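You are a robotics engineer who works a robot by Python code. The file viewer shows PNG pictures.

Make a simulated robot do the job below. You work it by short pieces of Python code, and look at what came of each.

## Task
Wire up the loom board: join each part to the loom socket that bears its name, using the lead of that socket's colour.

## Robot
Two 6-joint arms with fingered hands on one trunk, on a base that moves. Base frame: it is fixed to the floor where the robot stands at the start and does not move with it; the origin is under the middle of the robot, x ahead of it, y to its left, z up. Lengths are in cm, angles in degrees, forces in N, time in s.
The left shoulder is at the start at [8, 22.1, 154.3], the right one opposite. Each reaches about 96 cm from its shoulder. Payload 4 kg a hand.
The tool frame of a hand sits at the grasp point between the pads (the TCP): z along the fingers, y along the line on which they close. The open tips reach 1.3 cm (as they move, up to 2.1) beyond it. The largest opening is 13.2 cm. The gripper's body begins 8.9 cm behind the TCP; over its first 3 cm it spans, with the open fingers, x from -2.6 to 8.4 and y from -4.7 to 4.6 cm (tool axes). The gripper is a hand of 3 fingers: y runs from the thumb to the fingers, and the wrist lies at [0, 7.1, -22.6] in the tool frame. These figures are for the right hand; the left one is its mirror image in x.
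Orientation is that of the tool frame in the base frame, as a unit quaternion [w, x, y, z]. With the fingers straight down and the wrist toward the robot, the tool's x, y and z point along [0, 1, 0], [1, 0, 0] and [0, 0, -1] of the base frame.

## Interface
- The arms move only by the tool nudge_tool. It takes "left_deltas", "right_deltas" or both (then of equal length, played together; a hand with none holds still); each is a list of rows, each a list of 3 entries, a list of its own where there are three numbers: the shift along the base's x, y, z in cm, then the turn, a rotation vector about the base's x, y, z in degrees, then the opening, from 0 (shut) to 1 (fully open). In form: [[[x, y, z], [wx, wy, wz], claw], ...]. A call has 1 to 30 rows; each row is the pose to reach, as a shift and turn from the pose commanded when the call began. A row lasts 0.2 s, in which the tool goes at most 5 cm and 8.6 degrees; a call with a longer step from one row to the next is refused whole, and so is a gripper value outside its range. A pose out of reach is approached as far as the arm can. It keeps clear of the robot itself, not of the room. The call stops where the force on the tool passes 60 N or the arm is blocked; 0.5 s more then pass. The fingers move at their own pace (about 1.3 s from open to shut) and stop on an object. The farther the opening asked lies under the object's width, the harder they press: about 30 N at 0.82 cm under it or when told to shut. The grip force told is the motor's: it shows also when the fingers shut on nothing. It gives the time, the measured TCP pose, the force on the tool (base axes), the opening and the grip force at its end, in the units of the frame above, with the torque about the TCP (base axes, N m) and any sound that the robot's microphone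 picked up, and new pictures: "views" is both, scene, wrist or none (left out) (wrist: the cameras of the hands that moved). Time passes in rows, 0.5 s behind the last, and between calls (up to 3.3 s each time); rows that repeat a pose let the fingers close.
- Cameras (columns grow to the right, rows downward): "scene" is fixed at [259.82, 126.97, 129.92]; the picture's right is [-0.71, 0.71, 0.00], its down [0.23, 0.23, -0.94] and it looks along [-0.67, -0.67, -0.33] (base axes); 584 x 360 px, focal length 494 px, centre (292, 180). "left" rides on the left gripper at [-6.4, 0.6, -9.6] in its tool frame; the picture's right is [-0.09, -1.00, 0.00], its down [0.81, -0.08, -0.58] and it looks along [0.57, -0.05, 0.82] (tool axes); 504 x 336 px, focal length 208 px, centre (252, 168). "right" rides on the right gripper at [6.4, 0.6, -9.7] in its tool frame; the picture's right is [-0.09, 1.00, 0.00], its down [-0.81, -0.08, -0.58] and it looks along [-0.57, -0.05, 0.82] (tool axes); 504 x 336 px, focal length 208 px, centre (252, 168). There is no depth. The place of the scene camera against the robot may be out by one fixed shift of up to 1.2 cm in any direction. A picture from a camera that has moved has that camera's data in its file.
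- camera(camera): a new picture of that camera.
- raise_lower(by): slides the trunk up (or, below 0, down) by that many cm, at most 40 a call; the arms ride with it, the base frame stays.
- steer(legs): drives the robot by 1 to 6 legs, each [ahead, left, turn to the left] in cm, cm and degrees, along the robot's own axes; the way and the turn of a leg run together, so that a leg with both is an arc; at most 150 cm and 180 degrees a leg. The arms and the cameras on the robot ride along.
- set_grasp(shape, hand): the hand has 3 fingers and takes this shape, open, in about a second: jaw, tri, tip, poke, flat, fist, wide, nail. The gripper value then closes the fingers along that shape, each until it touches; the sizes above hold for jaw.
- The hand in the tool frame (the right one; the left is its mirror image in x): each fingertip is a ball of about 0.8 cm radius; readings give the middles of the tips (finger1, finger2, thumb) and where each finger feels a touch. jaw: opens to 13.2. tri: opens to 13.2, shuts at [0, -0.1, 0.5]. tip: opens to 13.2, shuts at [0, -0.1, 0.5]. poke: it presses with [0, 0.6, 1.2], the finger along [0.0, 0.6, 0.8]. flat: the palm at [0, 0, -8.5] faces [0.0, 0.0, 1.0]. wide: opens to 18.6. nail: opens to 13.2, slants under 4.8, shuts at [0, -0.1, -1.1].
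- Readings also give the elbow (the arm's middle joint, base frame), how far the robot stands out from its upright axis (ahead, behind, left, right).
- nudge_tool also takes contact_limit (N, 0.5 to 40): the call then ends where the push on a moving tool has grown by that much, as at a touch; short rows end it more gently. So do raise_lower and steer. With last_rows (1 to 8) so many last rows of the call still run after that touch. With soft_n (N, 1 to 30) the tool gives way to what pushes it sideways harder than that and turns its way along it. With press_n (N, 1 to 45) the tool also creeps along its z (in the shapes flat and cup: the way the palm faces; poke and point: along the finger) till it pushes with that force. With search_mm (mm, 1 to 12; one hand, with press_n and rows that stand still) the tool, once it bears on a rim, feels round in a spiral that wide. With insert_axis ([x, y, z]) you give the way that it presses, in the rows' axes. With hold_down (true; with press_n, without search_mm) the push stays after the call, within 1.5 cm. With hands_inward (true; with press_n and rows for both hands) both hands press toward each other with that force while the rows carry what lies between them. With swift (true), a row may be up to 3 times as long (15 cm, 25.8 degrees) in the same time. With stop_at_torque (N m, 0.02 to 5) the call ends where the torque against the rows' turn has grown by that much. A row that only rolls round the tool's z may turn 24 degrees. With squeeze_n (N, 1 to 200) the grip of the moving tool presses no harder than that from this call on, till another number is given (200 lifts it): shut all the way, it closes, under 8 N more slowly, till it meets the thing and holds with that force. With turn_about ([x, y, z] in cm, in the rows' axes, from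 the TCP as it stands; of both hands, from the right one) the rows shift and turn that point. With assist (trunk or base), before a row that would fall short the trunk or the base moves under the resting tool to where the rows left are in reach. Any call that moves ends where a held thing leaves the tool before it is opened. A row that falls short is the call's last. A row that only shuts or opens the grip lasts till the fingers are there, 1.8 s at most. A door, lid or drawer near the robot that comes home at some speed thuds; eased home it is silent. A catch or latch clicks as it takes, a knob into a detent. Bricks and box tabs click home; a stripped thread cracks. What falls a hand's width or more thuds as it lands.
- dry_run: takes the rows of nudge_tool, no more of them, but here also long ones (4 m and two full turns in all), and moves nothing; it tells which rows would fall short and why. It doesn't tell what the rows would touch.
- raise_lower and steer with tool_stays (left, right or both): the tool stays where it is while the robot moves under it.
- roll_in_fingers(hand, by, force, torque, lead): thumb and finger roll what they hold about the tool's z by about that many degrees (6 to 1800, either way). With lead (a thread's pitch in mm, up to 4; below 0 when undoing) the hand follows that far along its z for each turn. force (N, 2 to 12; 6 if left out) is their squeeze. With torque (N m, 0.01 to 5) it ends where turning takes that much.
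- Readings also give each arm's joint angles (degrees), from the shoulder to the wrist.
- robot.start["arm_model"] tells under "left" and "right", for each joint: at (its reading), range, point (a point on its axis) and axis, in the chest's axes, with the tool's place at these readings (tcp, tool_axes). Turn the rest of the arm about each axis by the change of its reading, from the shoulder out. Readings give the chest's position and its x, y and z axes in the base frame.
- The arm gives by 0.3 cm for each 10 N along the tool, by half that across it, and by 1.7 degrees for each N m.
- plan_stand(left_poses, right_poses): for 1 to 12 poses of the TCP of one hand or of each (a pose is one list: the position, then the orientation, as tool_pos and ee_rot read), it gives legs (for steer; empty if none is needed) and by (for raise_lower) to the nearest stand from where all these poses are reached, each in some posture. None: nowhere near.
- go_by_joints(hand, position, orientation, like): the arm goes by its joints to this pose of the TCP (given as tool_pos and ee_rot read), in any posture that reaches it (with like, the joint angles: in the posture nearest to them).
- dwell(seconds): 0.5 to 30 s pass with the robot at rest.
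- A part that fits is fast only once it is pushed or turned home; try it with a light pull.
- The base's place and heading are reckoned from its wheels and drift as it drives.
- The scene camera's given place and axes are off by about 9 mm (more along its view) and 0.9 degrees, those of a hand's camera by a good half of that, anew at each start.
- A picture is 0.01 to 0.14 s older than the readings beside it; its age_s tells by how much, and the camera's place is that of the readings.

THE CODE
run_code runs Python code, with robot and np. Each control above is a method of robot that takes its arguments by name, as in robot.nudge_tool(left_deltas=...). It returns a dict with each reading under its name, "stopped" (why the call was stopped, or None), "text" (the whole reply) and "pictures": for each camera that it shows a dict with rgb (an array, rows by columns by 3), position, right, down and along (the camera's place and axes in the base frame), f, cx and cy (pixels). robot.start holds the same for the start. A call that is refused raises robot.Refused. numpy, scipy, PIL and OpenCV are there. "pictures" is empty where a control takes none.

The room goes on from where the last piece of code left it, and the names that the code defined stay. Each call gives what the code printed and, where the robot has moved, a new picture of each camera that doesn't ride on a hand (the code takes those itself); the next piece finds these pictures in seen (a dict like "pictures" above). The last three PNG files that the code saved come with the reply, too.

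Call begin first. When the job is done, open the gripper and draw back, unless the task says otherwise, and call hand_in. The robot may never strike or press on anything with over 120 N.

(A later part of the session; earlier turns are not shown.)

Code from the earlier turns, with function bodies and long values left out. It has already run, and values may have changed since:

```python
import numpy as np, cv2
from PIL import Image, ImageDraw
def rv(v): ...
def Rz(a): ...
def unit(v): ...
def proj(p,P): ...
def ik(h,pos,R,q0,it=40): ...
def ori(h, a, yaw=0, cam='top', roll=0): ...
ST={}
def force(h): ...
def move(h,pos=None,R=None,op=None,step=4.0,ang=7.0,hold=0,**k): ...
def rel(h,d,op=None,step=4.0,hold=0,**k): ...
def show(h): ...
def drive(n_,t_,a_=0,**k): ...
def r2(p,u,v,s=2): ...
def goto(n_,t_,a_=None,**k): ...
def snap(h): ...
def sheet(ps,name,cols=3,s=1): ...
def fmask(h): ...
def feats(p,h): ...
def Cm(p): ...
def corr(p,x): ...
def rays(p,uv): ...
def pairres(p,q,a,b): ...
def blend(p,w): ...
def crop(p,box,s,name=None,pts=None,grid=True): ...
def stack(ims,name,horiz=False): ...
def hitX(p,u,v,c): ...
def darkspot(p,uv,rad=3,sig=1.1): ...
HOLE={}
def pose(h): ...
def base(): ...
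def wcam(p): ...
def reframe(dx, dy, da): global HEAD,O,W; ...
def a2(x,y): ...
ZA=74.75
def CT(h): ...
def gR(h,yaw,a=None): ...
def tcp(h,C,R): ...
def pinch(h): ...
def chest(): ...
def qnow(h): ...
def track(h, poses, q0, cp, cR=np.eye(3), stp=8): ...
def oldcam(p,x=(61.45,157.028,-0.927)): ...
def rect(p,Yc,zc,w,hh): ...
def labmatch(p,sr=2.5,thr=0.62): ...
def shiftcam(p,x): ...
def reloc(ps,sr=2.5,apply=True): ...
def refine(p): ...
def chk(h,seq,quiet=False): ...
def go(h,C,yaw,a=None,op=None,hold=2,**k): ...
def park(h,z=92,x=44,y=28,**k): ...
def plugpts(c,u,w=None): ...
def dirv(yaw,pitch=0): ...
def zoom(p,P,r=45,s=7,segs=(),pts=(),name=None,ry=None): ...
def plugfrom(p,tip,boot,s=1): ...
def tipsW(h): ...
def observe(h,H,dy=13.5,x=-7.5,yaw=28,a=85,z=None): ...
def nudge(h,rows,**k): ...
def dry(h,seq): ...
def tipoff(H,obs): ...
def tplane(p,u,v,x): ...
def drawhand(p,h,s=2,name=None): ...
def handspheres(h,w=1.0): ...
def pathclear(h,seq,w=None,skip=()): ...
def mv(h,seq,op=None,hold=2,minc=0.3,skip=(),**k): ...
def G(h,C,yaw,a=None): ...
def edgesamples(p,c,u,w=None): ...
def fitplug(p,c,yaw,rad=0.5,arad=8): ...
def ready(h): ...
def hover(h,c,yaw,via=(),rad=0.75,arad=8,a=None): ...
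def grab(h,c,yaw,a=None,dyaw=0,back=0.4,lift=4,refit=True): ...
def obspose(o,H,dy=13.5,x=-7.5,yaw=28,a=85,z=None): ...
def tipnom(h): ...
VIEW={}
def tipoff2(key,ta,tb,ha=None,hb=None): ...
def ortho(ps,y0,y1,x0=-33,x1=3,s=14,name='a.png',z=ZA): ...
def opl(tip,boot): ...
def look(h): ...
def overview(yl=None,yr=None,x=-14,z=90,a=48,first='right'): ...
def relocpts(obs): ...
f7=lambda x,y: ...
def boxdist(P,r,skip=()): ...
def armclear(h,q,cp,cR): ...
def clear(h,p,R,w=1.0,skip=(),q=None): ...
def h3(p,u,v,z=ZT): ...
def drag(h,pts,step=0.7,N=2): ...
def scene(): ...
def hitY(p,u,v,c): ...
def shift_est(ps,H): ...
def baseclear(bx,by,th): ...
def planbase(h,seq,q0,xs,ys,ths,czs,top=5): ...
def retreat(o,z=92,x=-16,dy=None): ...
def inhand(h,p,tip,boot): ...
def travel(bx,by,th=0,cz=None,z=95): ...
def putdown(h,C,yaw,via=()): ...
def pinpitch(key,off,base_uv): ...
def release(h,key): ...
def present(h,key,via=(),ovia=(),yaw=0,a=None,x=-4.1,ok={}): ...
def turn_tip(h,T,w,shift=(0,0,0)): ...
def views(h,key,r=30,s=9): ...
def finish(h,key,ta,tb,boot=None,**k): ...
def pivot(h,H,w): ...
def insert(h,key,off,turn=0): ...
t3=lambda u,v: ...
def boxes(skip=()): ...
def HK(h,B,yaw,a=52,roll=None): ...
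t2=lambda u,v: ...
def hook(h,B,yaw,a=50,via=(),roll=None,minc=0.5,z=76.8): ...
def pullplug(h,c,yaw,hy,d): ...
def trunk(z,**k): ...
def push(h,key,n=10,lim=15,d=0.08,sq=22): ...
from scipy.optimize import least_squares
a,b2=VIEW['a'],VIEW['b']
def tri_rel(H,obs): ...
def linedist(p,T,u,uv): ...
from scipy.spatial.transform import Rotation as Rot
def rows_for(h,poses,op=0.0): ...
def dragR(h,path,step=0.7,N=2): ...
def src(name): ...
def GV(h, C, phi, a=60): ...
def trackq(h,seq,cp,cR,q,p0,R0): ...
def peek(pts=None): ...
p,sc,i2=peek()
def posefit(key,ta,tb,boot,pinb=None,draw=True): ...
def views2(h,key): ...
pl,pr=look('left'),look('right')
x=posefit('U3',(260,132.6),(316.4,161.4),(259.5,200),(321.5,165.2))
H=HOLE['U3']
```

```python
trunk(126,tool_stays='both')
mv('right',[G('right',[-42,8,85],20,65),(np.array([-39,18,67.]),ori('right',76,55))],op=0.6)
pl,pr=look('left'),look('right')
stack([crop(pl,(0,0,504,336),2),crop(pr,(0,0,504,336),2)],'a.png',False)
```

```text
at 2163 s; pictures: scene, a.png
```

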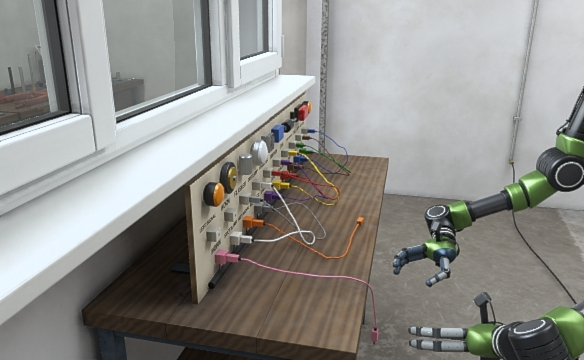

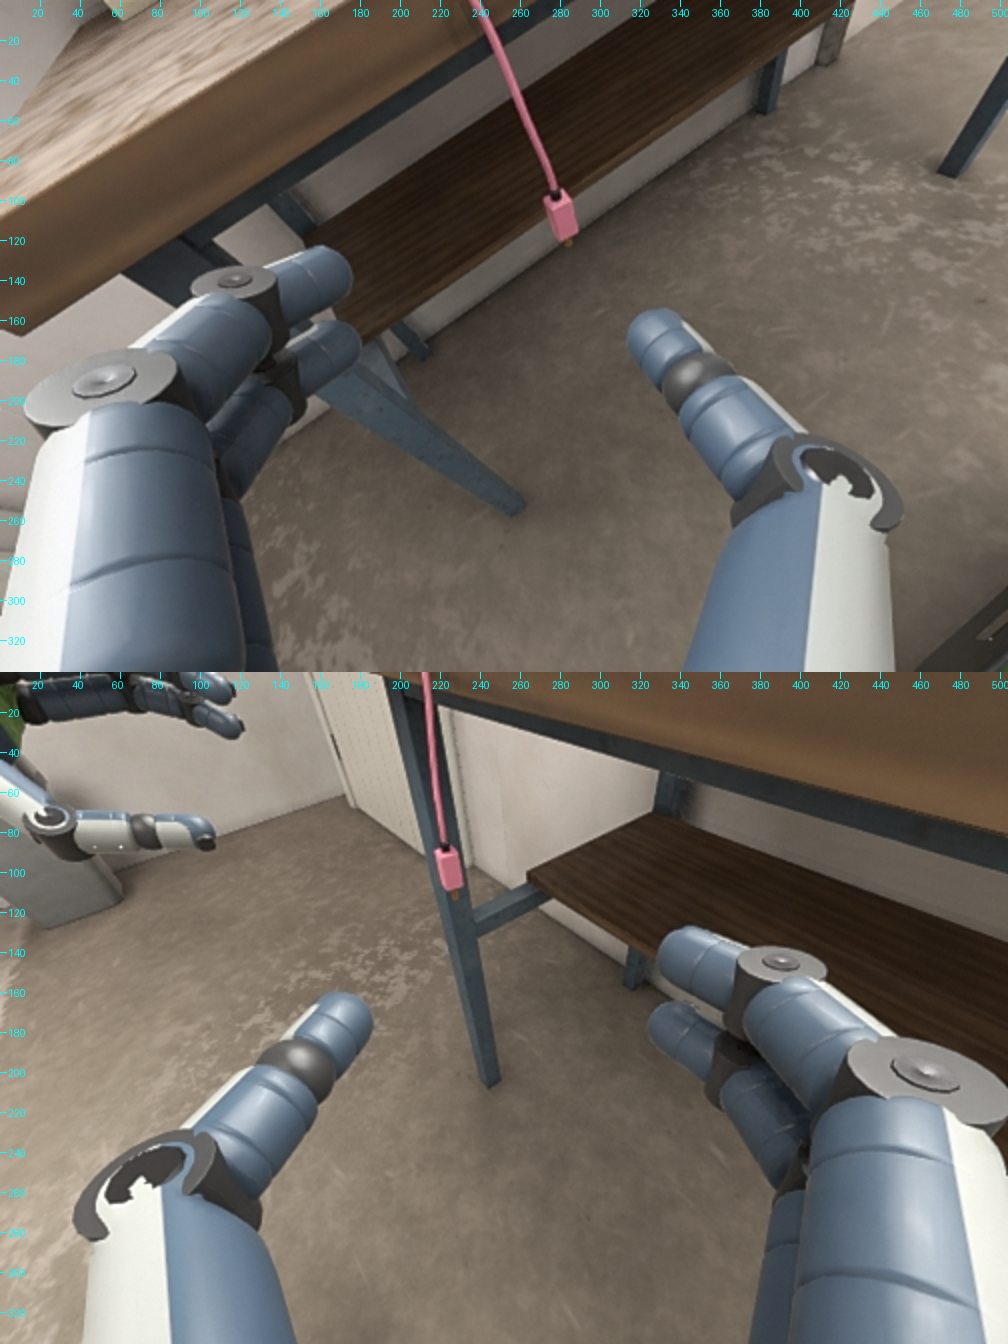

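```python
def tri2(obs):
    s=least_squares(lambda x:np.concatenate([proj(p,x)-np.array(uv) for p,uv in obs]),[-32,36,62]);return s.x,s.fun.round(1)
tp_=tri2([(pl,(284.7,122.5)),(pr,(227.5,113))]);bt_=tri2([(pl,(277.3,95.5)),(pr,(222.5,86.5))]);print(tp_,bt_)
from scipy.optimize import minimize
def grads(p):
    lab=cv2.cvtColor(p['rgb'].astype(np.float32)/255,cv2.COLOR_RGB2Lab);lab[...,0]*=0.6;lab=cv2.GaussianBlur(lab,(0,0),0.8)
    return cv2.Sobel(lab,cv2.CV_32F,1,0)/8,cv2.Sobel(lab,cv2.CV_32F,0,1)/8
def escore(p,g,c,u,w):
    P,N=edgesamples(p,c,u,w);P=(P-0.5).astype(np.float32)
    X=cv2.remap(g[0],P[:,:1],P[:,1:],cv2.INTER_LINEAR)[:,0];Y=cv2.remap(g[1],P[:,:1],P[:,1:],cv2.INTER_LINEAR)[:,0]
    L=np.linalg.norm(N,axis=1);gg=np.linalg.norm(X*(N[:,:1]/L[:,None])+Y*(N[:,1:]/L[:,None]),axis=1)
    return (np.sqrt(gg)*L).sum()/L.sum()
def fithang(ps,c,phis=(0,20,40,60,80),t=(0,0)):
    gs=[grads(p) for p in ps]
    un=lambda x:(x[:3],unit(np.array([x[3]/3,x[4]/3,-1])),dirv(x[5]*60))
    sc=lambda x:-np.mean([escore(p,g,*un(x)) for p,g in zip(ps,gs)])
    out=[]
    for ph in phis:
        x0=np.r_[c,t[0]*3,t[1]*3,ph/60];s=minimize(sc,x0,method='Nelder-Mead',options=dict(xatol=.01,fatol=.001,initial_simplex=x0+np.r_[np.zeros((1,6)),np.eye(6)*.15]));out.append(s)
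    out.sort(key=lambda s:s.fun)
    for s in out[:3]: print(s.x[:3].round(2),un(s.x)[1].round(2),round(s.x[5]*60),round(-s.fun,2))
    c,u,w=un(out[0].x);stack([zoom(p,c,segs=plugpts(c,u,w),r=28,s=9) for p in ps],'a.png',True);return c,u,out[0].x[5]*60
u_=unit(tp_[0]-bt_[0]);c,u,ph=fithang([pl,pr],tp_[0]-2.5*u_,t=u_[:2])
```

```text
(array([-31.785,  35.974,  58.739]), array([ 0.2,  0.3,  0.2, -0.4])) (array([-31.697,  35.932,  62.858]), array([ 0.6,  0.7,  0.5, -1. ]))
[-31.79  35.98  61.1 ] [ 0. -0. -1.] 80 2.63
[-31.79  35.98  61.11] [ 0.01 -0.   -1.  ] -9 2.63
[-31.78  35.99  61.11] [ 0.  0. -1.] 81 2.63
at 2163 s; pictures: a.png
```

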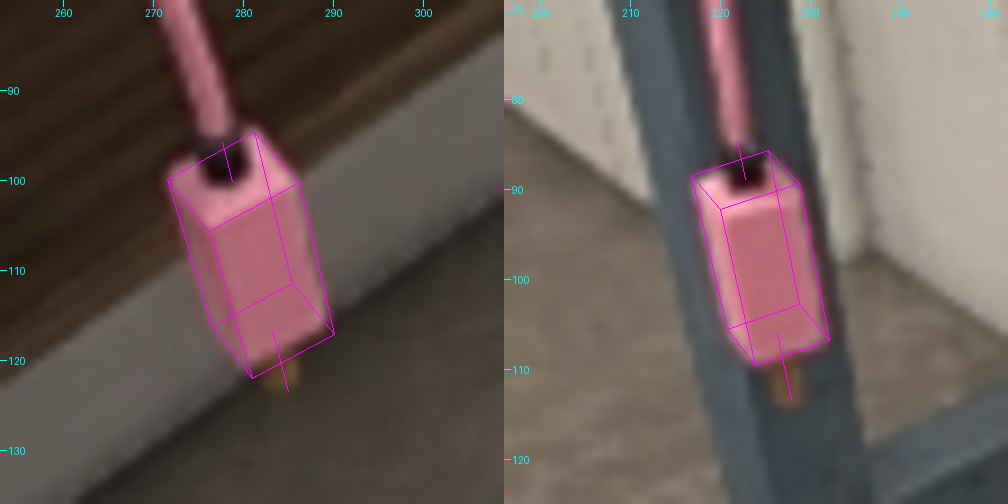

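```python
h='left';phi=171;w_=dirv(phi)
Cg=c+np.array([0,0,0.45])+0.2*w_
def flipseq(Ra,pe,Re,n=4):
    z0,z1=Ra[:,2],Re[:,2];ax=np.cross(z0,z1);Rm=Rot.from_rotvec(unit(ax)*np.arccos(np.clip(z0@z1,-1,1))).as_matrix()@Ra
    ang=np.degrees(np.arctan2((Rm.T@Re)[1,0],(Rm.T@Re)[0,0]));ang=ang if ang>-30 else ang+360
    return [(pe,Rm@Rz(ang*t)) for t in np.linspace(0,1,n+1)[1:]],ang
pe,Re=GV(h,Cg+9*w_+[0,0,4],phi)
fs,ang=flipseq(gR(h,0,45),pe,Re);print(ang)
seq=[G(h,[-42,38,68],0,45)]+fs+[GV(h,Cg+4*w_,phi),GV(h,Cg,phi)]
cp,cR=chest()
for dz in(0,4,8,12):
  for dx in(0,4):
    q0,_e=ik(h,cR.T@(pose(h)[0]-cp-[dx,0,dz]),cR.T@pose(h)[1],qnow(h),30)
    print(dx,dz,trackq(h,seq,cp+[dx,0,dz],cR,q0,*pose(h)))
print(pathclear(h,seq,4.0),dry(h,seq))
```

```text
187.20711910256045
0 0 (array([ -3.687,  -0.187,   0.   ,  81.74 , -50.837, -42.646, -82.809]), 7, np.float64(0.0), 42)
4 0 (array([ -4.127,  -6.335,   0.   ,  88.208, -50.804, -43.186, -82.768]), 6, np.float64(0.0), 42)
0 4 (array([ -3.683,   1.922,   0.   ,  72.323, -57.798, -38.368, -73.671]), 14, np.float64(0.0), 38)
4 4 (array([ -4.123,  -4.372,   0.   ,  79.22 , -57.329, -39.05 , -74.121]), 13, np.float64(0.0), 38)
0 8 (array([ -3.679,   5.194,   0.   ,  60.978, -67.513, -34.638, -61.608]), 20, np.float64(0.0), 35)
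4 8 (array([ -4.119,  -1.444,   0.   ,  68.743, -66.089, -35.454, -63.135]), 20, np.float64(0.0), 35)
0 12 (array([ -3.674,  10.465,   0.   ,  45.902, -81.968, -32.025, -44.354]), 27, np.float64(0.0), 32)
4 12 (array([ -4.114,   2.895,   0.   ,  55.78 , -78.252, -32.789, -48.476]), 26, np.float64(0.0), 32)
(3.2, 'table', 5) True
at 2163 s; pictures: scene
```

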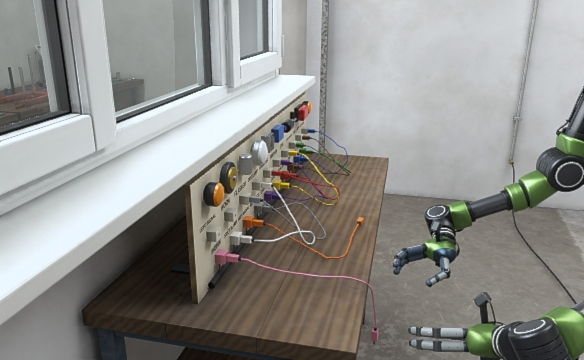

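```python
mv(h,seq[:-1],op=0.3,step=2,ang=6,hold=4)
mv('right',[(np.array([-35,22,62.]),ori('right',74,62))],op=0.6) if dry('right',[(np.array([-35,22,62.]),ori('right',74,62))]) else None
pl,pr=look('left'),look('right')
c,u,ph=fithang([pl,pr],c,phis=(171,))
stack([crop(pl,(100,60,400,300),2),crop(pr,(100,0,400,240),2)],'b.png',True)
```

```text
DRY right hand would fall short: row 1 (row 1: the arm is stretched; short by 1.4 cm and 1.0 degrees; the last pose is in reach with the trunk moved by -10.0 cm; with assist the robot looks for a place from which the rows are in reach)
[-31.67  36.01  60.91] [-0.  0. -1.] 175 2.79
at 2175 s; pictures: scene, a.png, b.png
```

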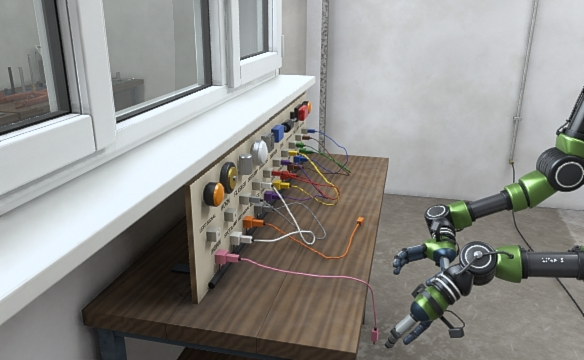

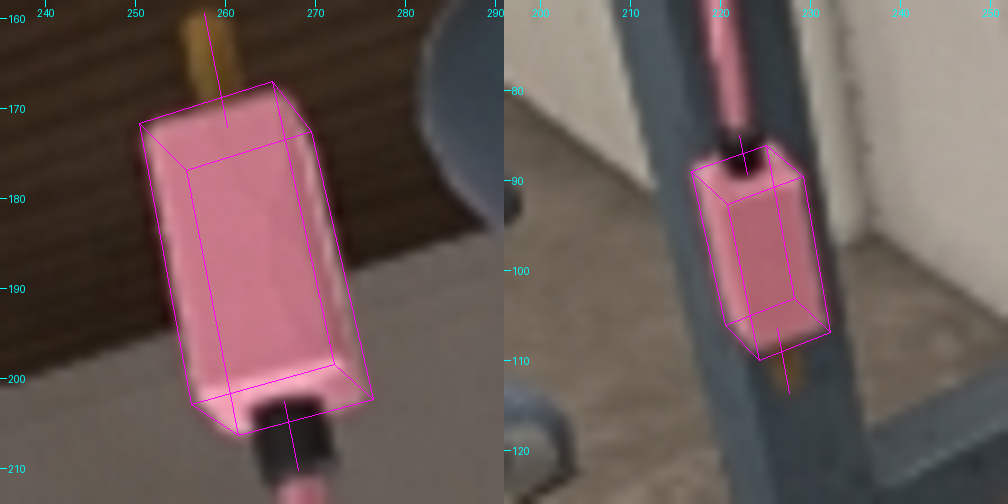

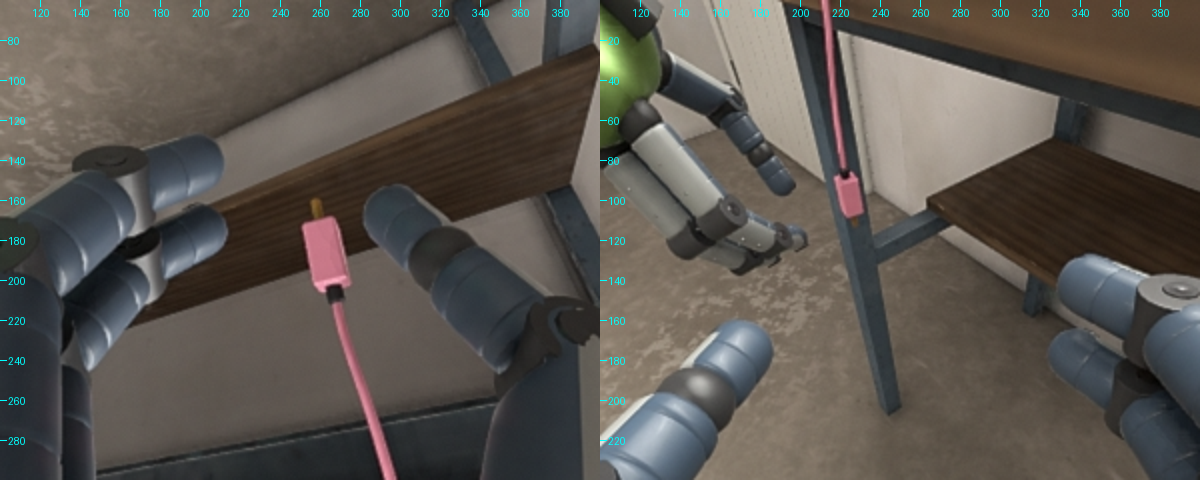

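```python
phi=173;w_=dirv(phi);Cg=c+np.array([0,0,0.42])+0.17*w_
mv(h,[GV(h,Cg+2.0*w_,phi)],op=0.16,hold=5,step=1)
mv(h,[GV(h,Cg,phi)],op=0.16,hold=4,step=0.5)
pl,pr=look('left'),look('right')
print(pinch(h)-c,tipsW(h)-c)
stack([zoom(p,c,segs=plugpts(c,u,dirv(ph)),r=r_,s=s_) for p,r_,s_ in((pl,50,6),(pr,30,10))],'a.png',True)
```

```text
[-0.208 -0.016  0.283] [[-2.389 -0.646 -0.946]
 [-0.612 -1.907  0.065]
 [ 0.228  2.049  0.424]]
at 2179 s; pictures: scene, a.png
```

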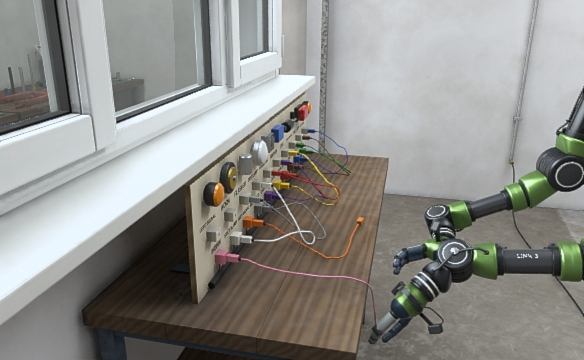

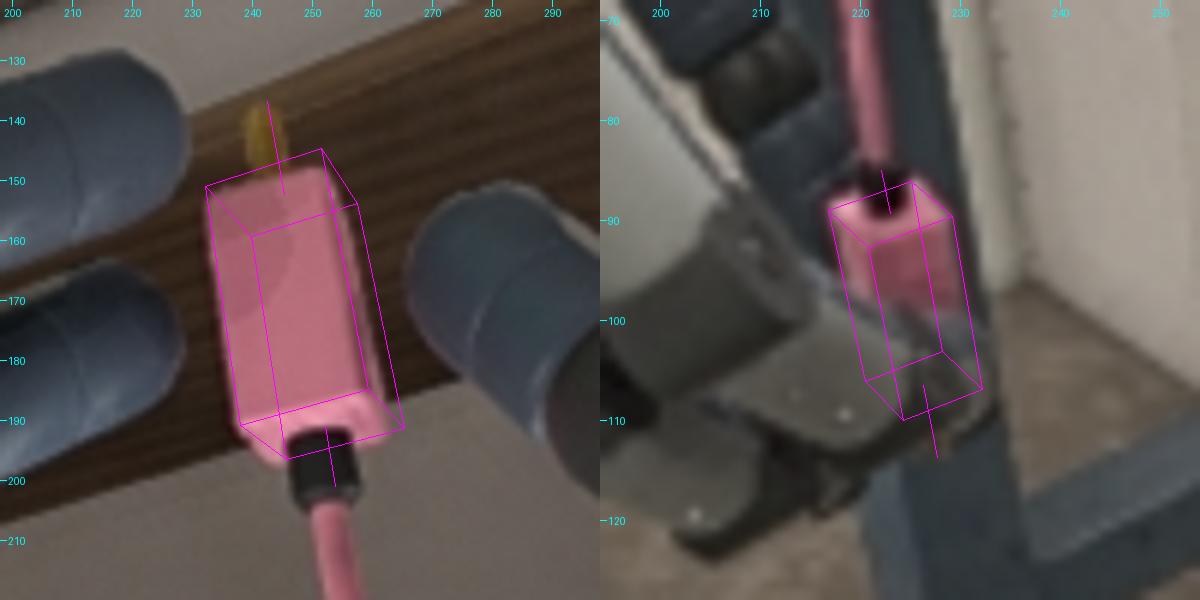

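```python
rel(h,[0,0,0.08],op=0.102,hold=3)
rel(h,[0,0,0],op=0.0,hold=6,squeeze_n=15)
print(ST['left_width'],ST['left_gripper_force'],ST.get('left_touch'),ST['left_fingertips'])
pl,pr=look('left'),look('right')
stack([zoom(p,c,r=r_,s=s_) for p,r_,s_ in((pl,50,6),(pr,30,10))],'a.png',True)
# plan the way back to level
cp,cR=chest();p1,R1=pose(h)
for cz,P in((140,[-26,32,84]),(146,[-26,32,84]),(152,[-26,32,84]),(146,[-22,32,84])):
    pe,Re=GV(h,P,phi);fs,ang=flipseq(gR(h,0,50),pe,Re)
    back=fs[::-1][1:]+[G(h,P,0,50)]
    cp2=np.array([cp[0],cp[1],cz]);q0,e=ik(h,cR.T@(pe-cp2),cR.T@Re,qnow(h),40)
    print(cz,P,round(e,2),q0.round(),trackq(h,back,cp2,cR,q0,pe,Re))
```

```text
0.5 15.1 [None, [0.85, 0.81, 0.5], [0.18, -0.32, 0.33]] [[-1.19, -0.01, 0.25], [1.13, 1.36, 0.51], [0.05, -0.84, 0.17]]
140 [-26, 32, 84] 0.0 [ -9.   8.   0.  86. -47. -57. -89.] (array([  5.066,   6.907,   0.   ,  86.359,  40.834, -71.322,  38.162]), 8, np.float64(0.0), 61)
146 [-26, 32, 84] 0.01 [ -9.   9.   0.  75. -53. -50. -79.] (array([  5.069,   8.311,   0.   ,  74.483,  43.769, -63.566,  30.533]), 18, np.float64(0.0), 54)
152 [-26, 32, 84] 0.0 [ -9.  12.   0.  60. -62. -43. -65.] (array([  5.072,  12.02 ,   0.   ,  58.974,  48.816, -55.392,  20.634]), 31, np.float64(0.0), 48)
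146 [-22, 32, 84] 0.0 [ -8.  16.   0.  65. -54. -48. -77.] (array([  4.629,  15.248,   0.   ,  65.168,  44.531, -61.557,  29.018]), 24, np.float64(0.0), 52)
at 2182 s; pictures: scene, a.png
```

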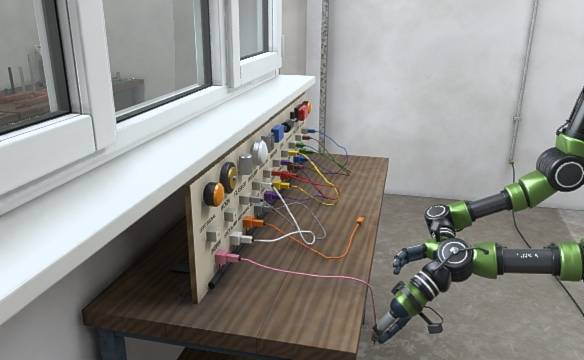

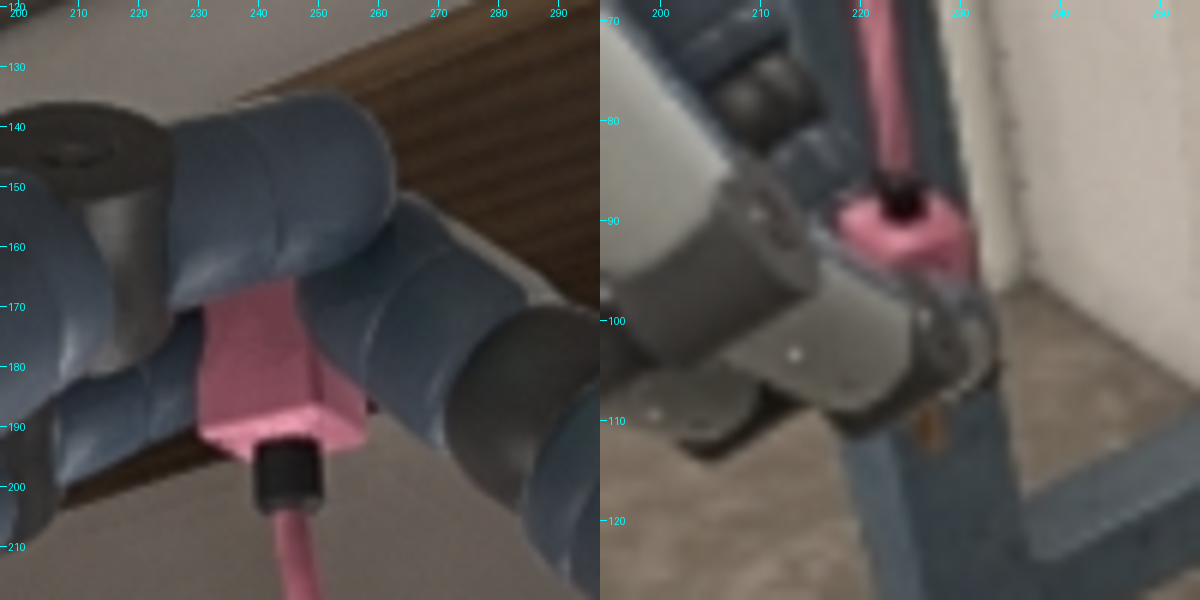

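```python
mv('right',[(np.array([-44,8,72.]),ori('right',70,30)),G('right',[-44,-10,78],0,60)],op=0.3)
rel(h,[-1.5,0,0.5],step=0.5)
trunk(146);print(pinch(h),force(h),ST['left_width'])
P=[-25,33,85]
pe,Re=GV(h,P,phi);mv(h,[(pe,Re)],step=1.2)
i1=crop(look(h),(100,60,400,336),2)
fs,ang=flipseq(gR(h,0,50),pe,Re)
mv(h,fs[::-1][1:]+[G(h,P,0,50),G(h,[-20,35,87],0)],step=1.5,ang=6)
i2=crop(look(h),(100,60,400,336),2)
stack([i1,i2],'a.png',True);print(force(h),ST['left_width'],ST.get('left_touch'))
```

```text
[-33.219  36.147  81.582] [ 0.295  0.403 -0.1  ] 0.41
DRY left hand would fall short: row 4 (row 4: the arm can't take that pose from this posture; short by 0.3 cm and 91.0 degrees; another posture of the arm reaches the last pose; with assist the robot looks for a place from which the rows are in reach)
Traceback (most recent call last):
  File "code226", line 8, in <module>
    mv(h,fs[::-1][1:]+[G(h,P,0,50),G(h,[-20,35,87],0)],step=1.5,ang=6)
    ~~^^^^^^^^^^^^^^^^^^^^^^^^^^^^^^^^^^^^^^^^^^^^^^^^^^^^^^^^^^^^^^^^
AssertionError: dry
at 2191 s; pictures: scene
```

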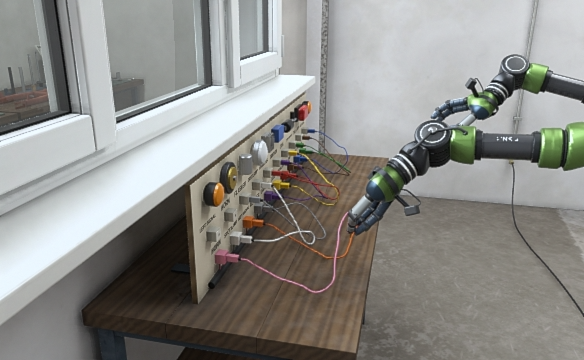

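```python
print(qnow(h))
for ps_ in fs[::-1][1:]+[G(h,P,0,50),G(h,[-20,35,87],0)]:
    mv(h,[ps_],step=1.5,ang=6,hold=0);print(qnow(h),force(h).round(1),ST['left_width'])
i2=crop(look(h),(100,60,400,336),2)
stack([i1,i2],'a.png',True);print(ST.get('left_touch'))
```

```text
[ -7.9   9.3   0.   77.  -50.9 -50.2 -82.1]
[ -7.8  17.1   0.   70.8 -37.7 -78.7 -53.2] [ 0.2 -1.1  0. ] 0.41
[ -3.6  22.6   0.   66.2 -14.6 -95.5 -21.4] [-0.6 -0.1  0.1] 0.43
[  2.7  23.9   0.   64.   14.2 -97.5  11.1] [-0.2 -0.2  0.1] 0.43
[  6.3   9.4   0.   75.3  43.6 -65.6  31. ] [-0.4  0.4 -0.4] 0.43
[  8.6  13.7   0.   68.1  50.6 -58.7  18.4] [0.5 0.  0.2] 0.43
[None, [0.96, 0.69, 0.54], [0.2, -0.38, 0.35]]
at 2201 s; pictures: scene, a.png
```

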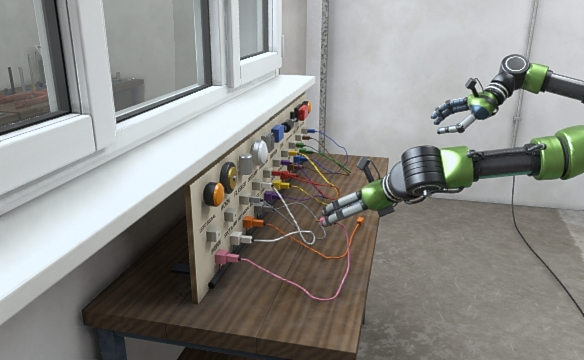

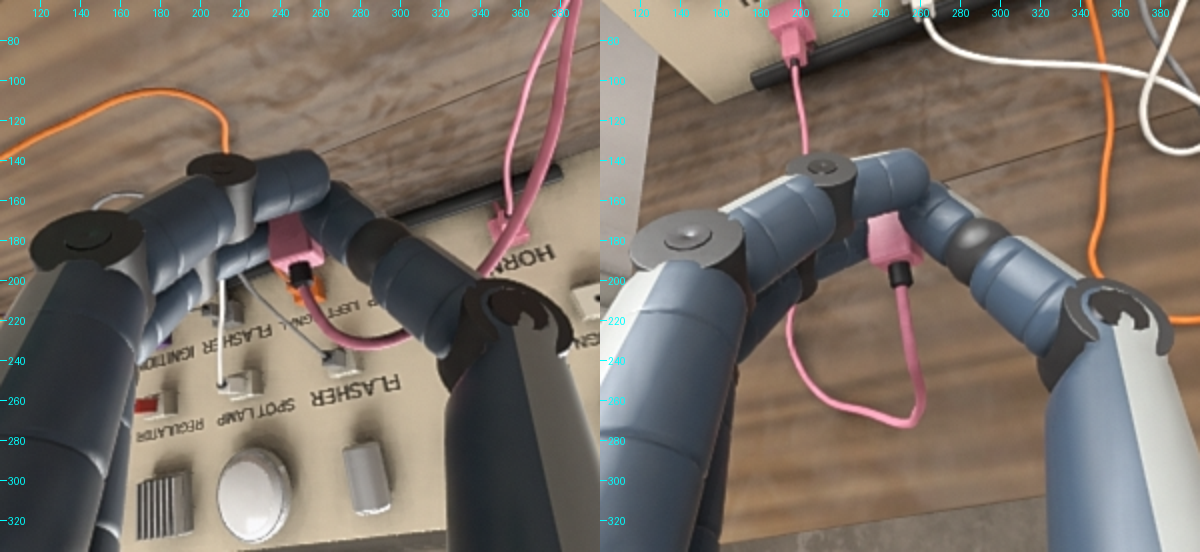

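```python
goto(-73,17,0,tool_stays='left')
trunk(138,tool_stays='both')
_=reloc([look('right')],sr=3.5)
present('left','U1',x=-4.2,ok=dict(z=94,x=-7.5,dy=14,a=85))
views2('left','U1')
```

```text
reloc 8 [-0.06  0.43 -0.05] res 0.13; reloc 9 [ 0.    0.01 -0.02] res 0.19; 
shift 6 [-0.04 -0.03]
grip 14.9
nominal tip-hole [-1.43 -0.31  0.05] pred own [[235.0, 121.3], [242.0, 136.4], [253.5, 200.4]] other [[190.4, 157.6], [184.7, 164.4]]
a hole (array([236.1, 121.1]), np.float64(0.64)) b hole (array([190.6, 157.9]), np.float64(0.32)) 
nominal tip-hole [-1.43 -0.31  0.05] pred own [[235.0, 121.3], [242.0, 136.4], [253.5, 200.4]] other [[190.4, 157.6], [184.7, 164.4]]
a hole (array([236.1, 121.1]), np.float64(0.67)) b hole (array([190.6, 157.9]), np.float64(0.33))
at 2213 s; pictures: scene, a.png
```

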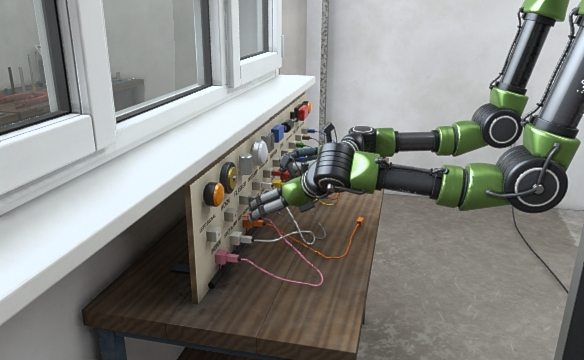

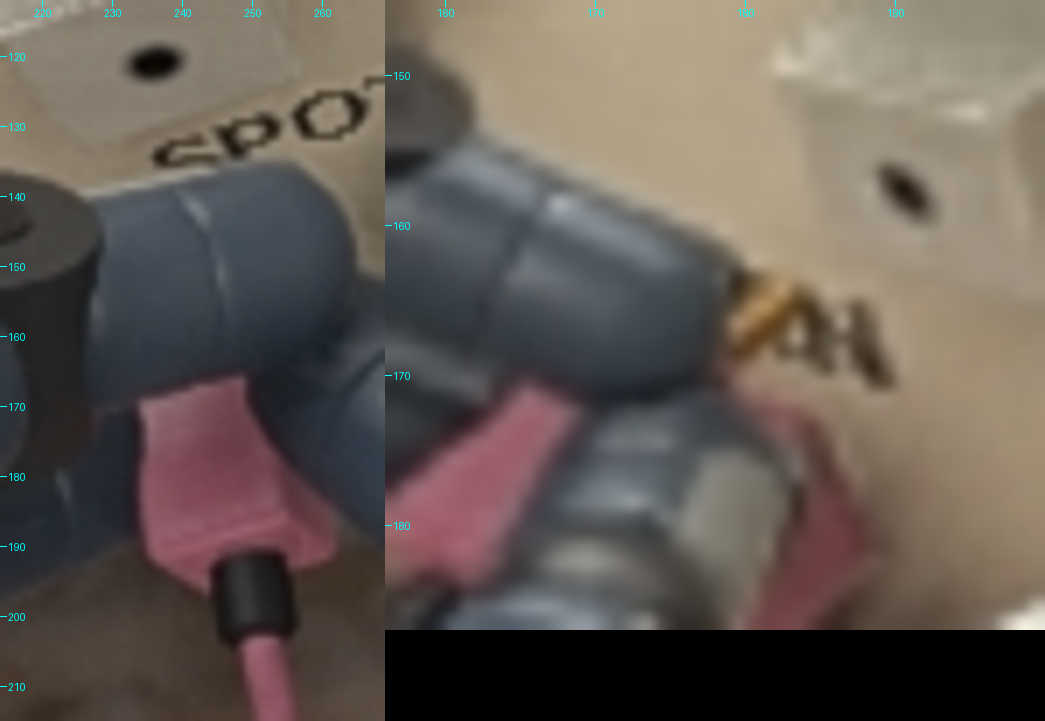

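```python
H=HOLE['U1'];b1=VIEW['b']
mv('right',[obspose('right',H,z=90.3,x=-4.8,dy=13,a=88,yaw=50)],op=0.0,minc=0.8)
views2('left','U1')
b2=VIEW['b'];u_=proj(b2,H).astype(int)
stack([crop(b1,(170,148,200,175),18),crop(b2,(u_[0]-25,u_[1]-12,u_[0]+10,u_[1]+18),16)],'b.png',True)
print(b1['position'],b2['position'])
```

```text
Traceback (most recent call last):
  File "code229", line 2, in <module>
    mv('right',[obspose('right',H,z=90.3,x=-4.8,dy=13,a=88,yaw=50)],op=0.0,minc=0.8)
    ~~^^^^^^^^^^^^^^^^^^^^^^^^^^^^^^^^^^^^^^^^^^^^^^^^^^^^^^^^^^^^^^^^^^^^^^^^^^^^^^
AssertionError: ('clearance', (0.6, 'parts', 11))
at 2213 s; pictures: none, as the robot has not moved
```

```python
mv('right',[obspose('right',H,z=90.3,x=-6.2,dy=13,a=88,yaw=48)],op=0.0,minc=0.8)
views2('left','U1')
b2=VIEW['b'];u_=proj(b2,H).astype(int)
stack([crop(b1,(170,148,200,175),18),crop(b2,(u_[0]-25,u_[1]-12,u_[0]+10,u_[1]+18),16)],'b.png',True)
print(b1['position'],b2['position'])
```

```text
nominal tip-hole [-1.42 -0.33  0.06] pred own [[234.8, 121.6], [242.0, 136.5], [253.5, 200.4]] other [[220.9, 131.7], [212.4, 136.5]]
a hole (array([235.9, 121.4]), np.float64(0.67)) b hole (array([221.1, 131.9]), np.float64(0.29)) 
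[-14.93   16.933 101.547] [-11.739  15.149  97.025]
at 2214 s; pictures: scene, a.png, b.png
```

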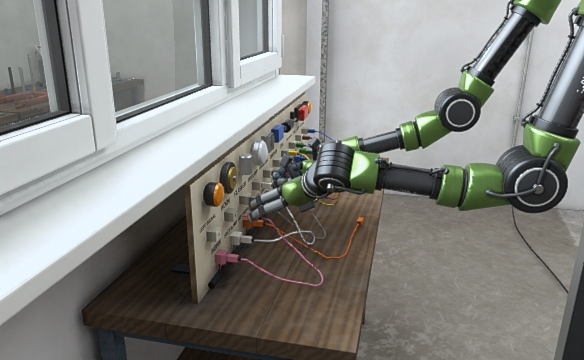

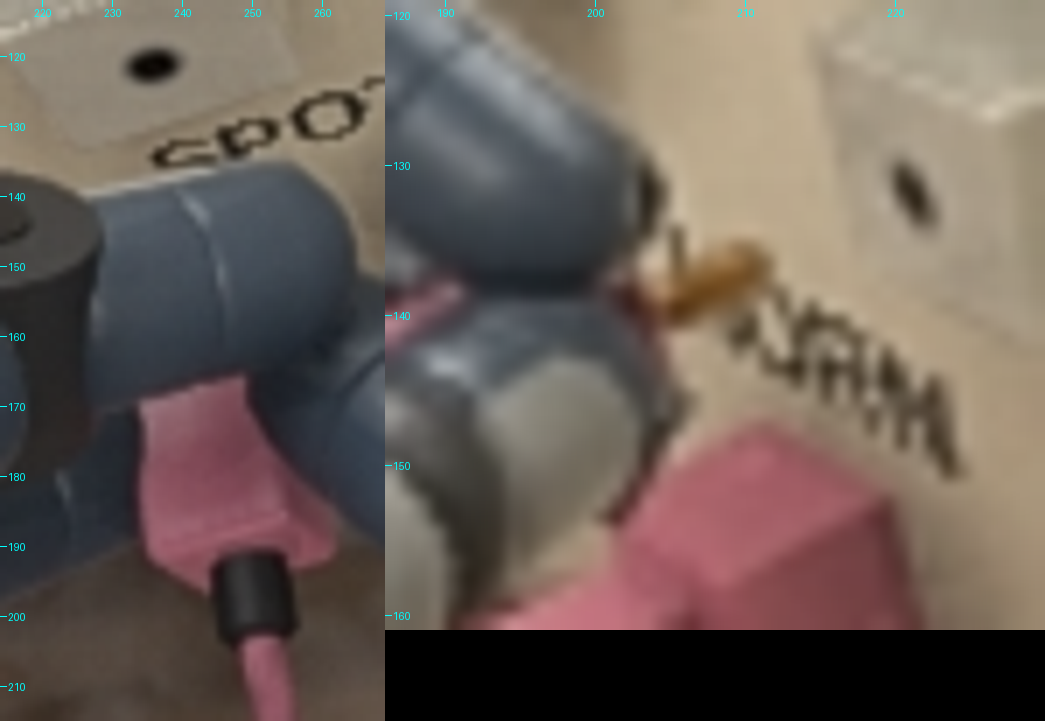

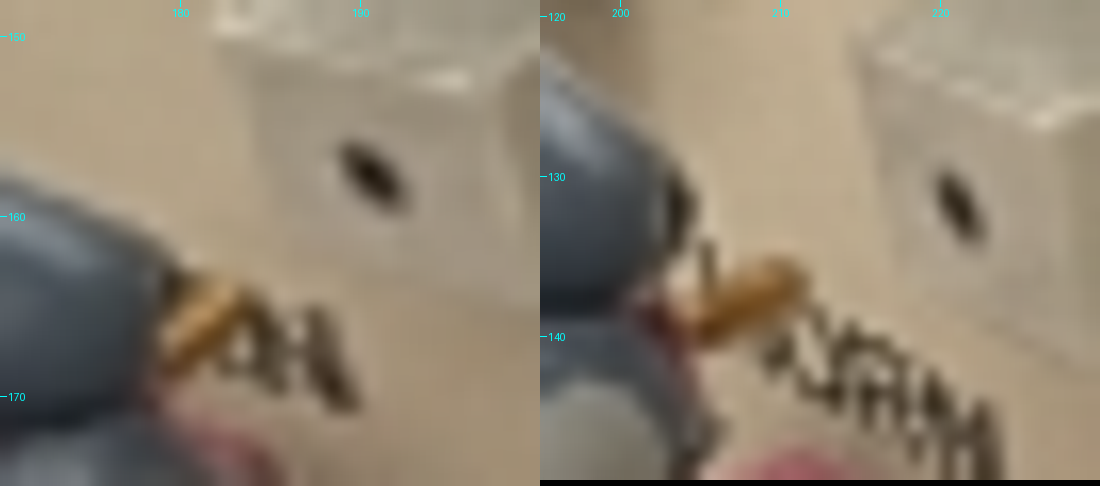

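```python
a=VIEW['a']
pr_=lambda p,P:proj(p,P)+p['hole']-proj(p,H)
def f(x):
    T=H+x[:3];u=Rz(x[3])@rv([0,-x[4],0])@np.array([1,0,0])
    return np.r_[pr_(b1,T)-[183.3,164.6],pr_(b2,T)-[211,136.4],(pr_(a,T-4.35*u)-[251.3,202.3])*0.7,2*linedist(a,T,u,(249.4,192)),2*linedist(b1,T,u,(179.3,167.9)),2*linedist(b2,T,u,(205,139.4)),x[4]/25]
s=least_squares(f,[-1.3,0,0,0,0]);print(s.x.round(2),s.fun.round(2),np.sqrt(np.diag(np.linalg.inv(s.jac.T@s.jac))).round(2))
x=s.x;T=H+x[:3];u=Rz(x[3])@rv([0,-x[4],0])@np.array([1,0,0]);print('own tip',pr_(a,T))
stack([zoom(a,T-2*u,r=45,s=5,segs=plugpts(T-2.5*u,u)),zoom(b1,T-1.5*u,r=25,s=9,segs=plugpts(T-2.5*u,u)),zoom(b2,T-1.5*u,r=25,s=9,segs=plugpts(T-2.5*u,u))],'a.png',True)
```

```text
[-1.47 -0.05  0.03  0.33  2.2 ] [-0.17 -0.12 -0.06 -0.01  0.   -0.06 -0.02  0.25 -0.1   0.09] [0.12 0.22 0.13 2.62 5.28]
own tip [239.344 138.439]
at 2214 s; pictures: a.png
```

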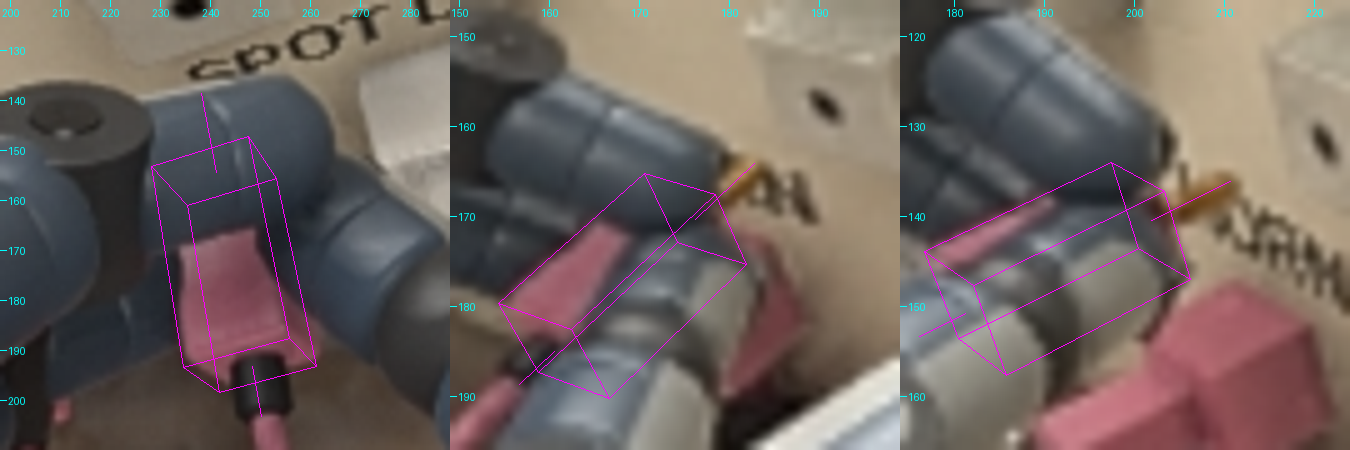

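```python
turn_tip('left',T,[0,1.5,0],shift=[-0.5-x[0],-x[1],-x[2]])
views2('left','U1')
```

```text
nominal tip-hole [-0.4  -0.13 -0.1 ] pred own [[238.6, 132.1], [241.8, 137.2], [253.7, 201.0]] other [[220.2, 131.3], [218.3, 133.6]]
a hole (array([239.9, 131.9]), np.float64(0.59)) b hole (array([220.6, 131.6]), np.float64(0.3))
at 2215 s; pictures: scene, a.png
```

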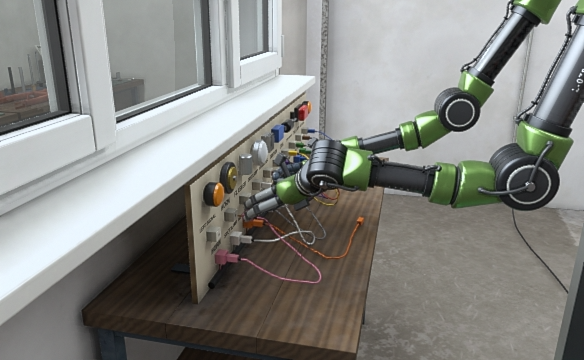

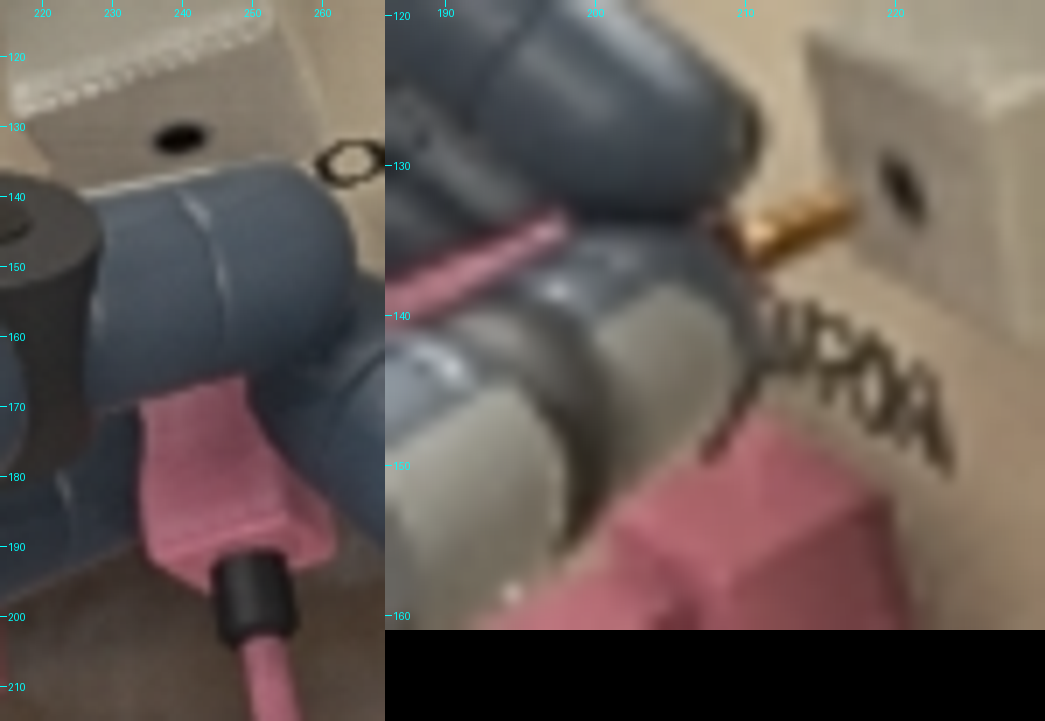

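```python
finish('left','U1',(239.4,138.3),(217.0,132.8),boot=(251.3,202.3))
```

```text
tip-hole [-0.46  0.11 -0.01] [0.01, 0.01]
yaw 0.5 len 4.4
depth 0.75 F [-5.7 -0.2  1.3] heard None stop False
depth 1.4 F [-12.3   0.9   1.3] heard snap stop False
pull [ 2.2 -1.6 -1.4] moved -0.04
at 2227 s; pictures: scene, b.png
```

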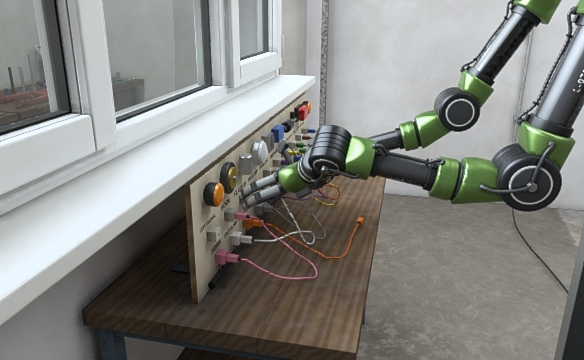

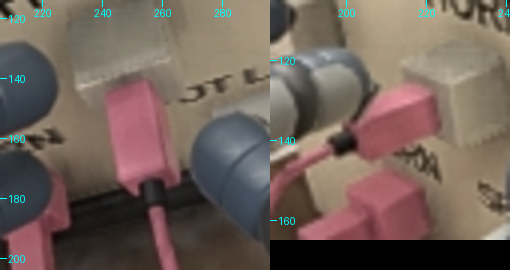

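```python
retreat('right',z=97);retreat('left',z=97)
goto(-78,30,0)
mv('right',[G('right',[-23,10,95],0,42)],op=0.7)
mv('left',[G('left',[-23,46,95],0,42)],op=0.7)
pl,pr=look('left'),look('right')
stack([Image.fromarray(pl['rgb']).resize((756,504)),Image.fromarray(pr['rgb']).resize((756,504))],'b.png',True)
ortho([pl,pr],-5,55,s=15)
h='right';c=np.array([-24.8,5.8,ZA])
poses=[G(h,[-26,8,86],-60),G(h,c+[0,0,4.5],-97),G(h,c,-97)]
o=planbase(h,poses,[0,15,0,75,40,-60,35.],[-80,-74,-68],[50,56,62,68],[0,-15],[122,127,132],5)
```

```text
((-80, 68, -15, 122), 42, 50, (9.7, 'table', 8), array([  7.,  25.,  71., -28., -50., 129.]))
((-80, 62, -15, 122), 37, 55, (9.7, 'table', 8), array([  1.,  21.,  76., -32., -55., 135.]))
((-74, 68, -15, 127), 38, 46, (9.7, 'table', 8), array([ 10.,  16.,  76., -27., -46., 129.]))
((-80, 68, 0, 127), 40, 45, (9.7, 'table', 8), array([ 26.,  16.,  75., -26., -45., 127.]))
((-80, 68, 0, 122), 34, 52, (9.7, 'table', 8), array([ 26.,  16.,  83., -23., -52., 123.]))
at 2237 s; pictures: scene, b.png, a.png
```

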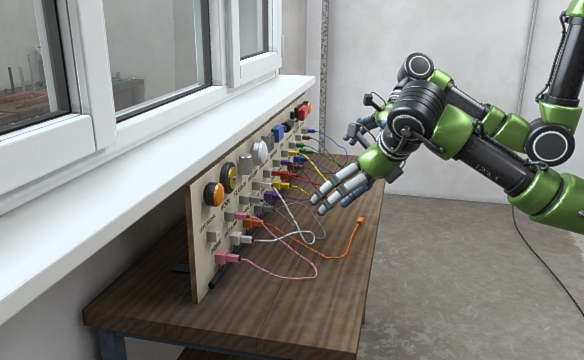

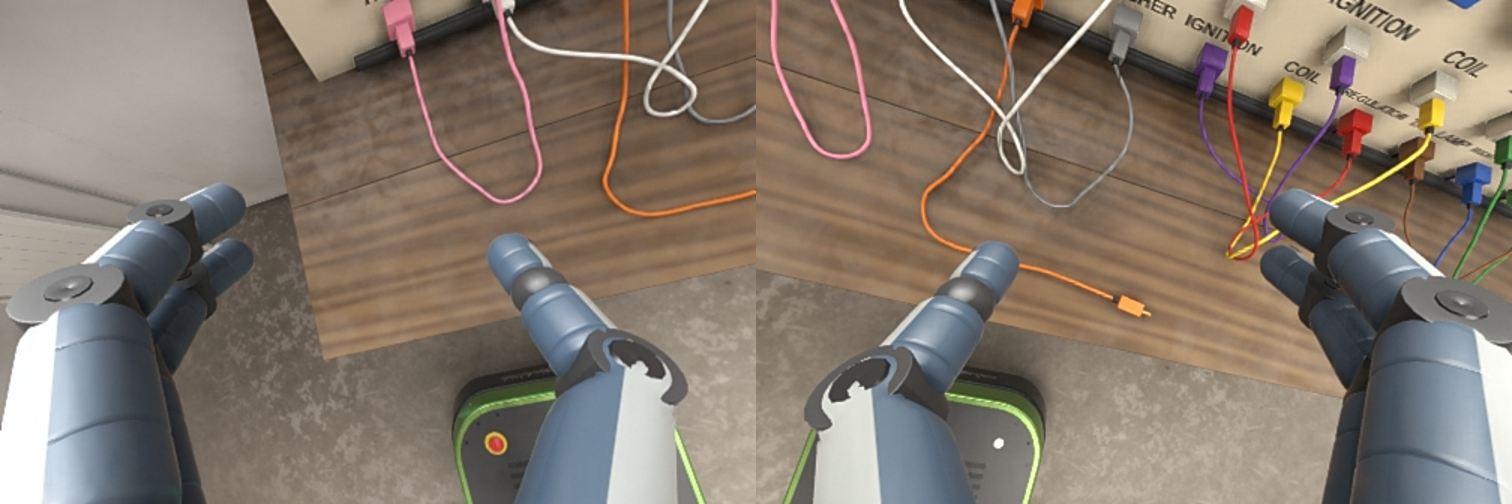

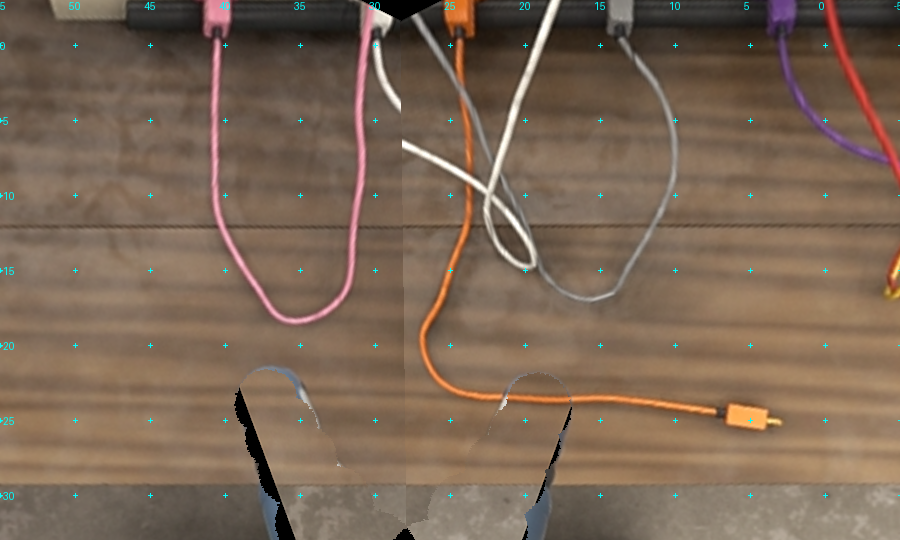

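```python
mv('left',[G('left',[-26,58,96],0)],op=0.3)
mv('right',[G('right',[-26,2,96],0)],op=0.3)
goto(-79,66,0);trunk(126,tool_stays='both')
mv('right',[G('right',[-24,30,96],-20,66)],op=0.6)
_=reloc([look('right')],sr=3.5);print(base())
p,c,yw=hover('right',np.array([-24.8,5.5,ZA]),-96,via=[G('right',[-26,16,90],-60),G('right',[-25,8,85],-90)],arad=8,rad=1.0)
zoom(p,c,segs=plugpts(c,dirv(yw)),r=60,s=6).save('a.png')
```

```text
reloc 7 [ 0.19 -0.84  0.09] res 0.04; reloc 6 [0.   0.   0.01] res 0.03; 
[-78.909  66.725  -0.932]
fit [-25.     5.65] -99.1 moved [-0.2   0.15] -3.1 score 3.12
at 2251 s; pictures: scene, a.png
```

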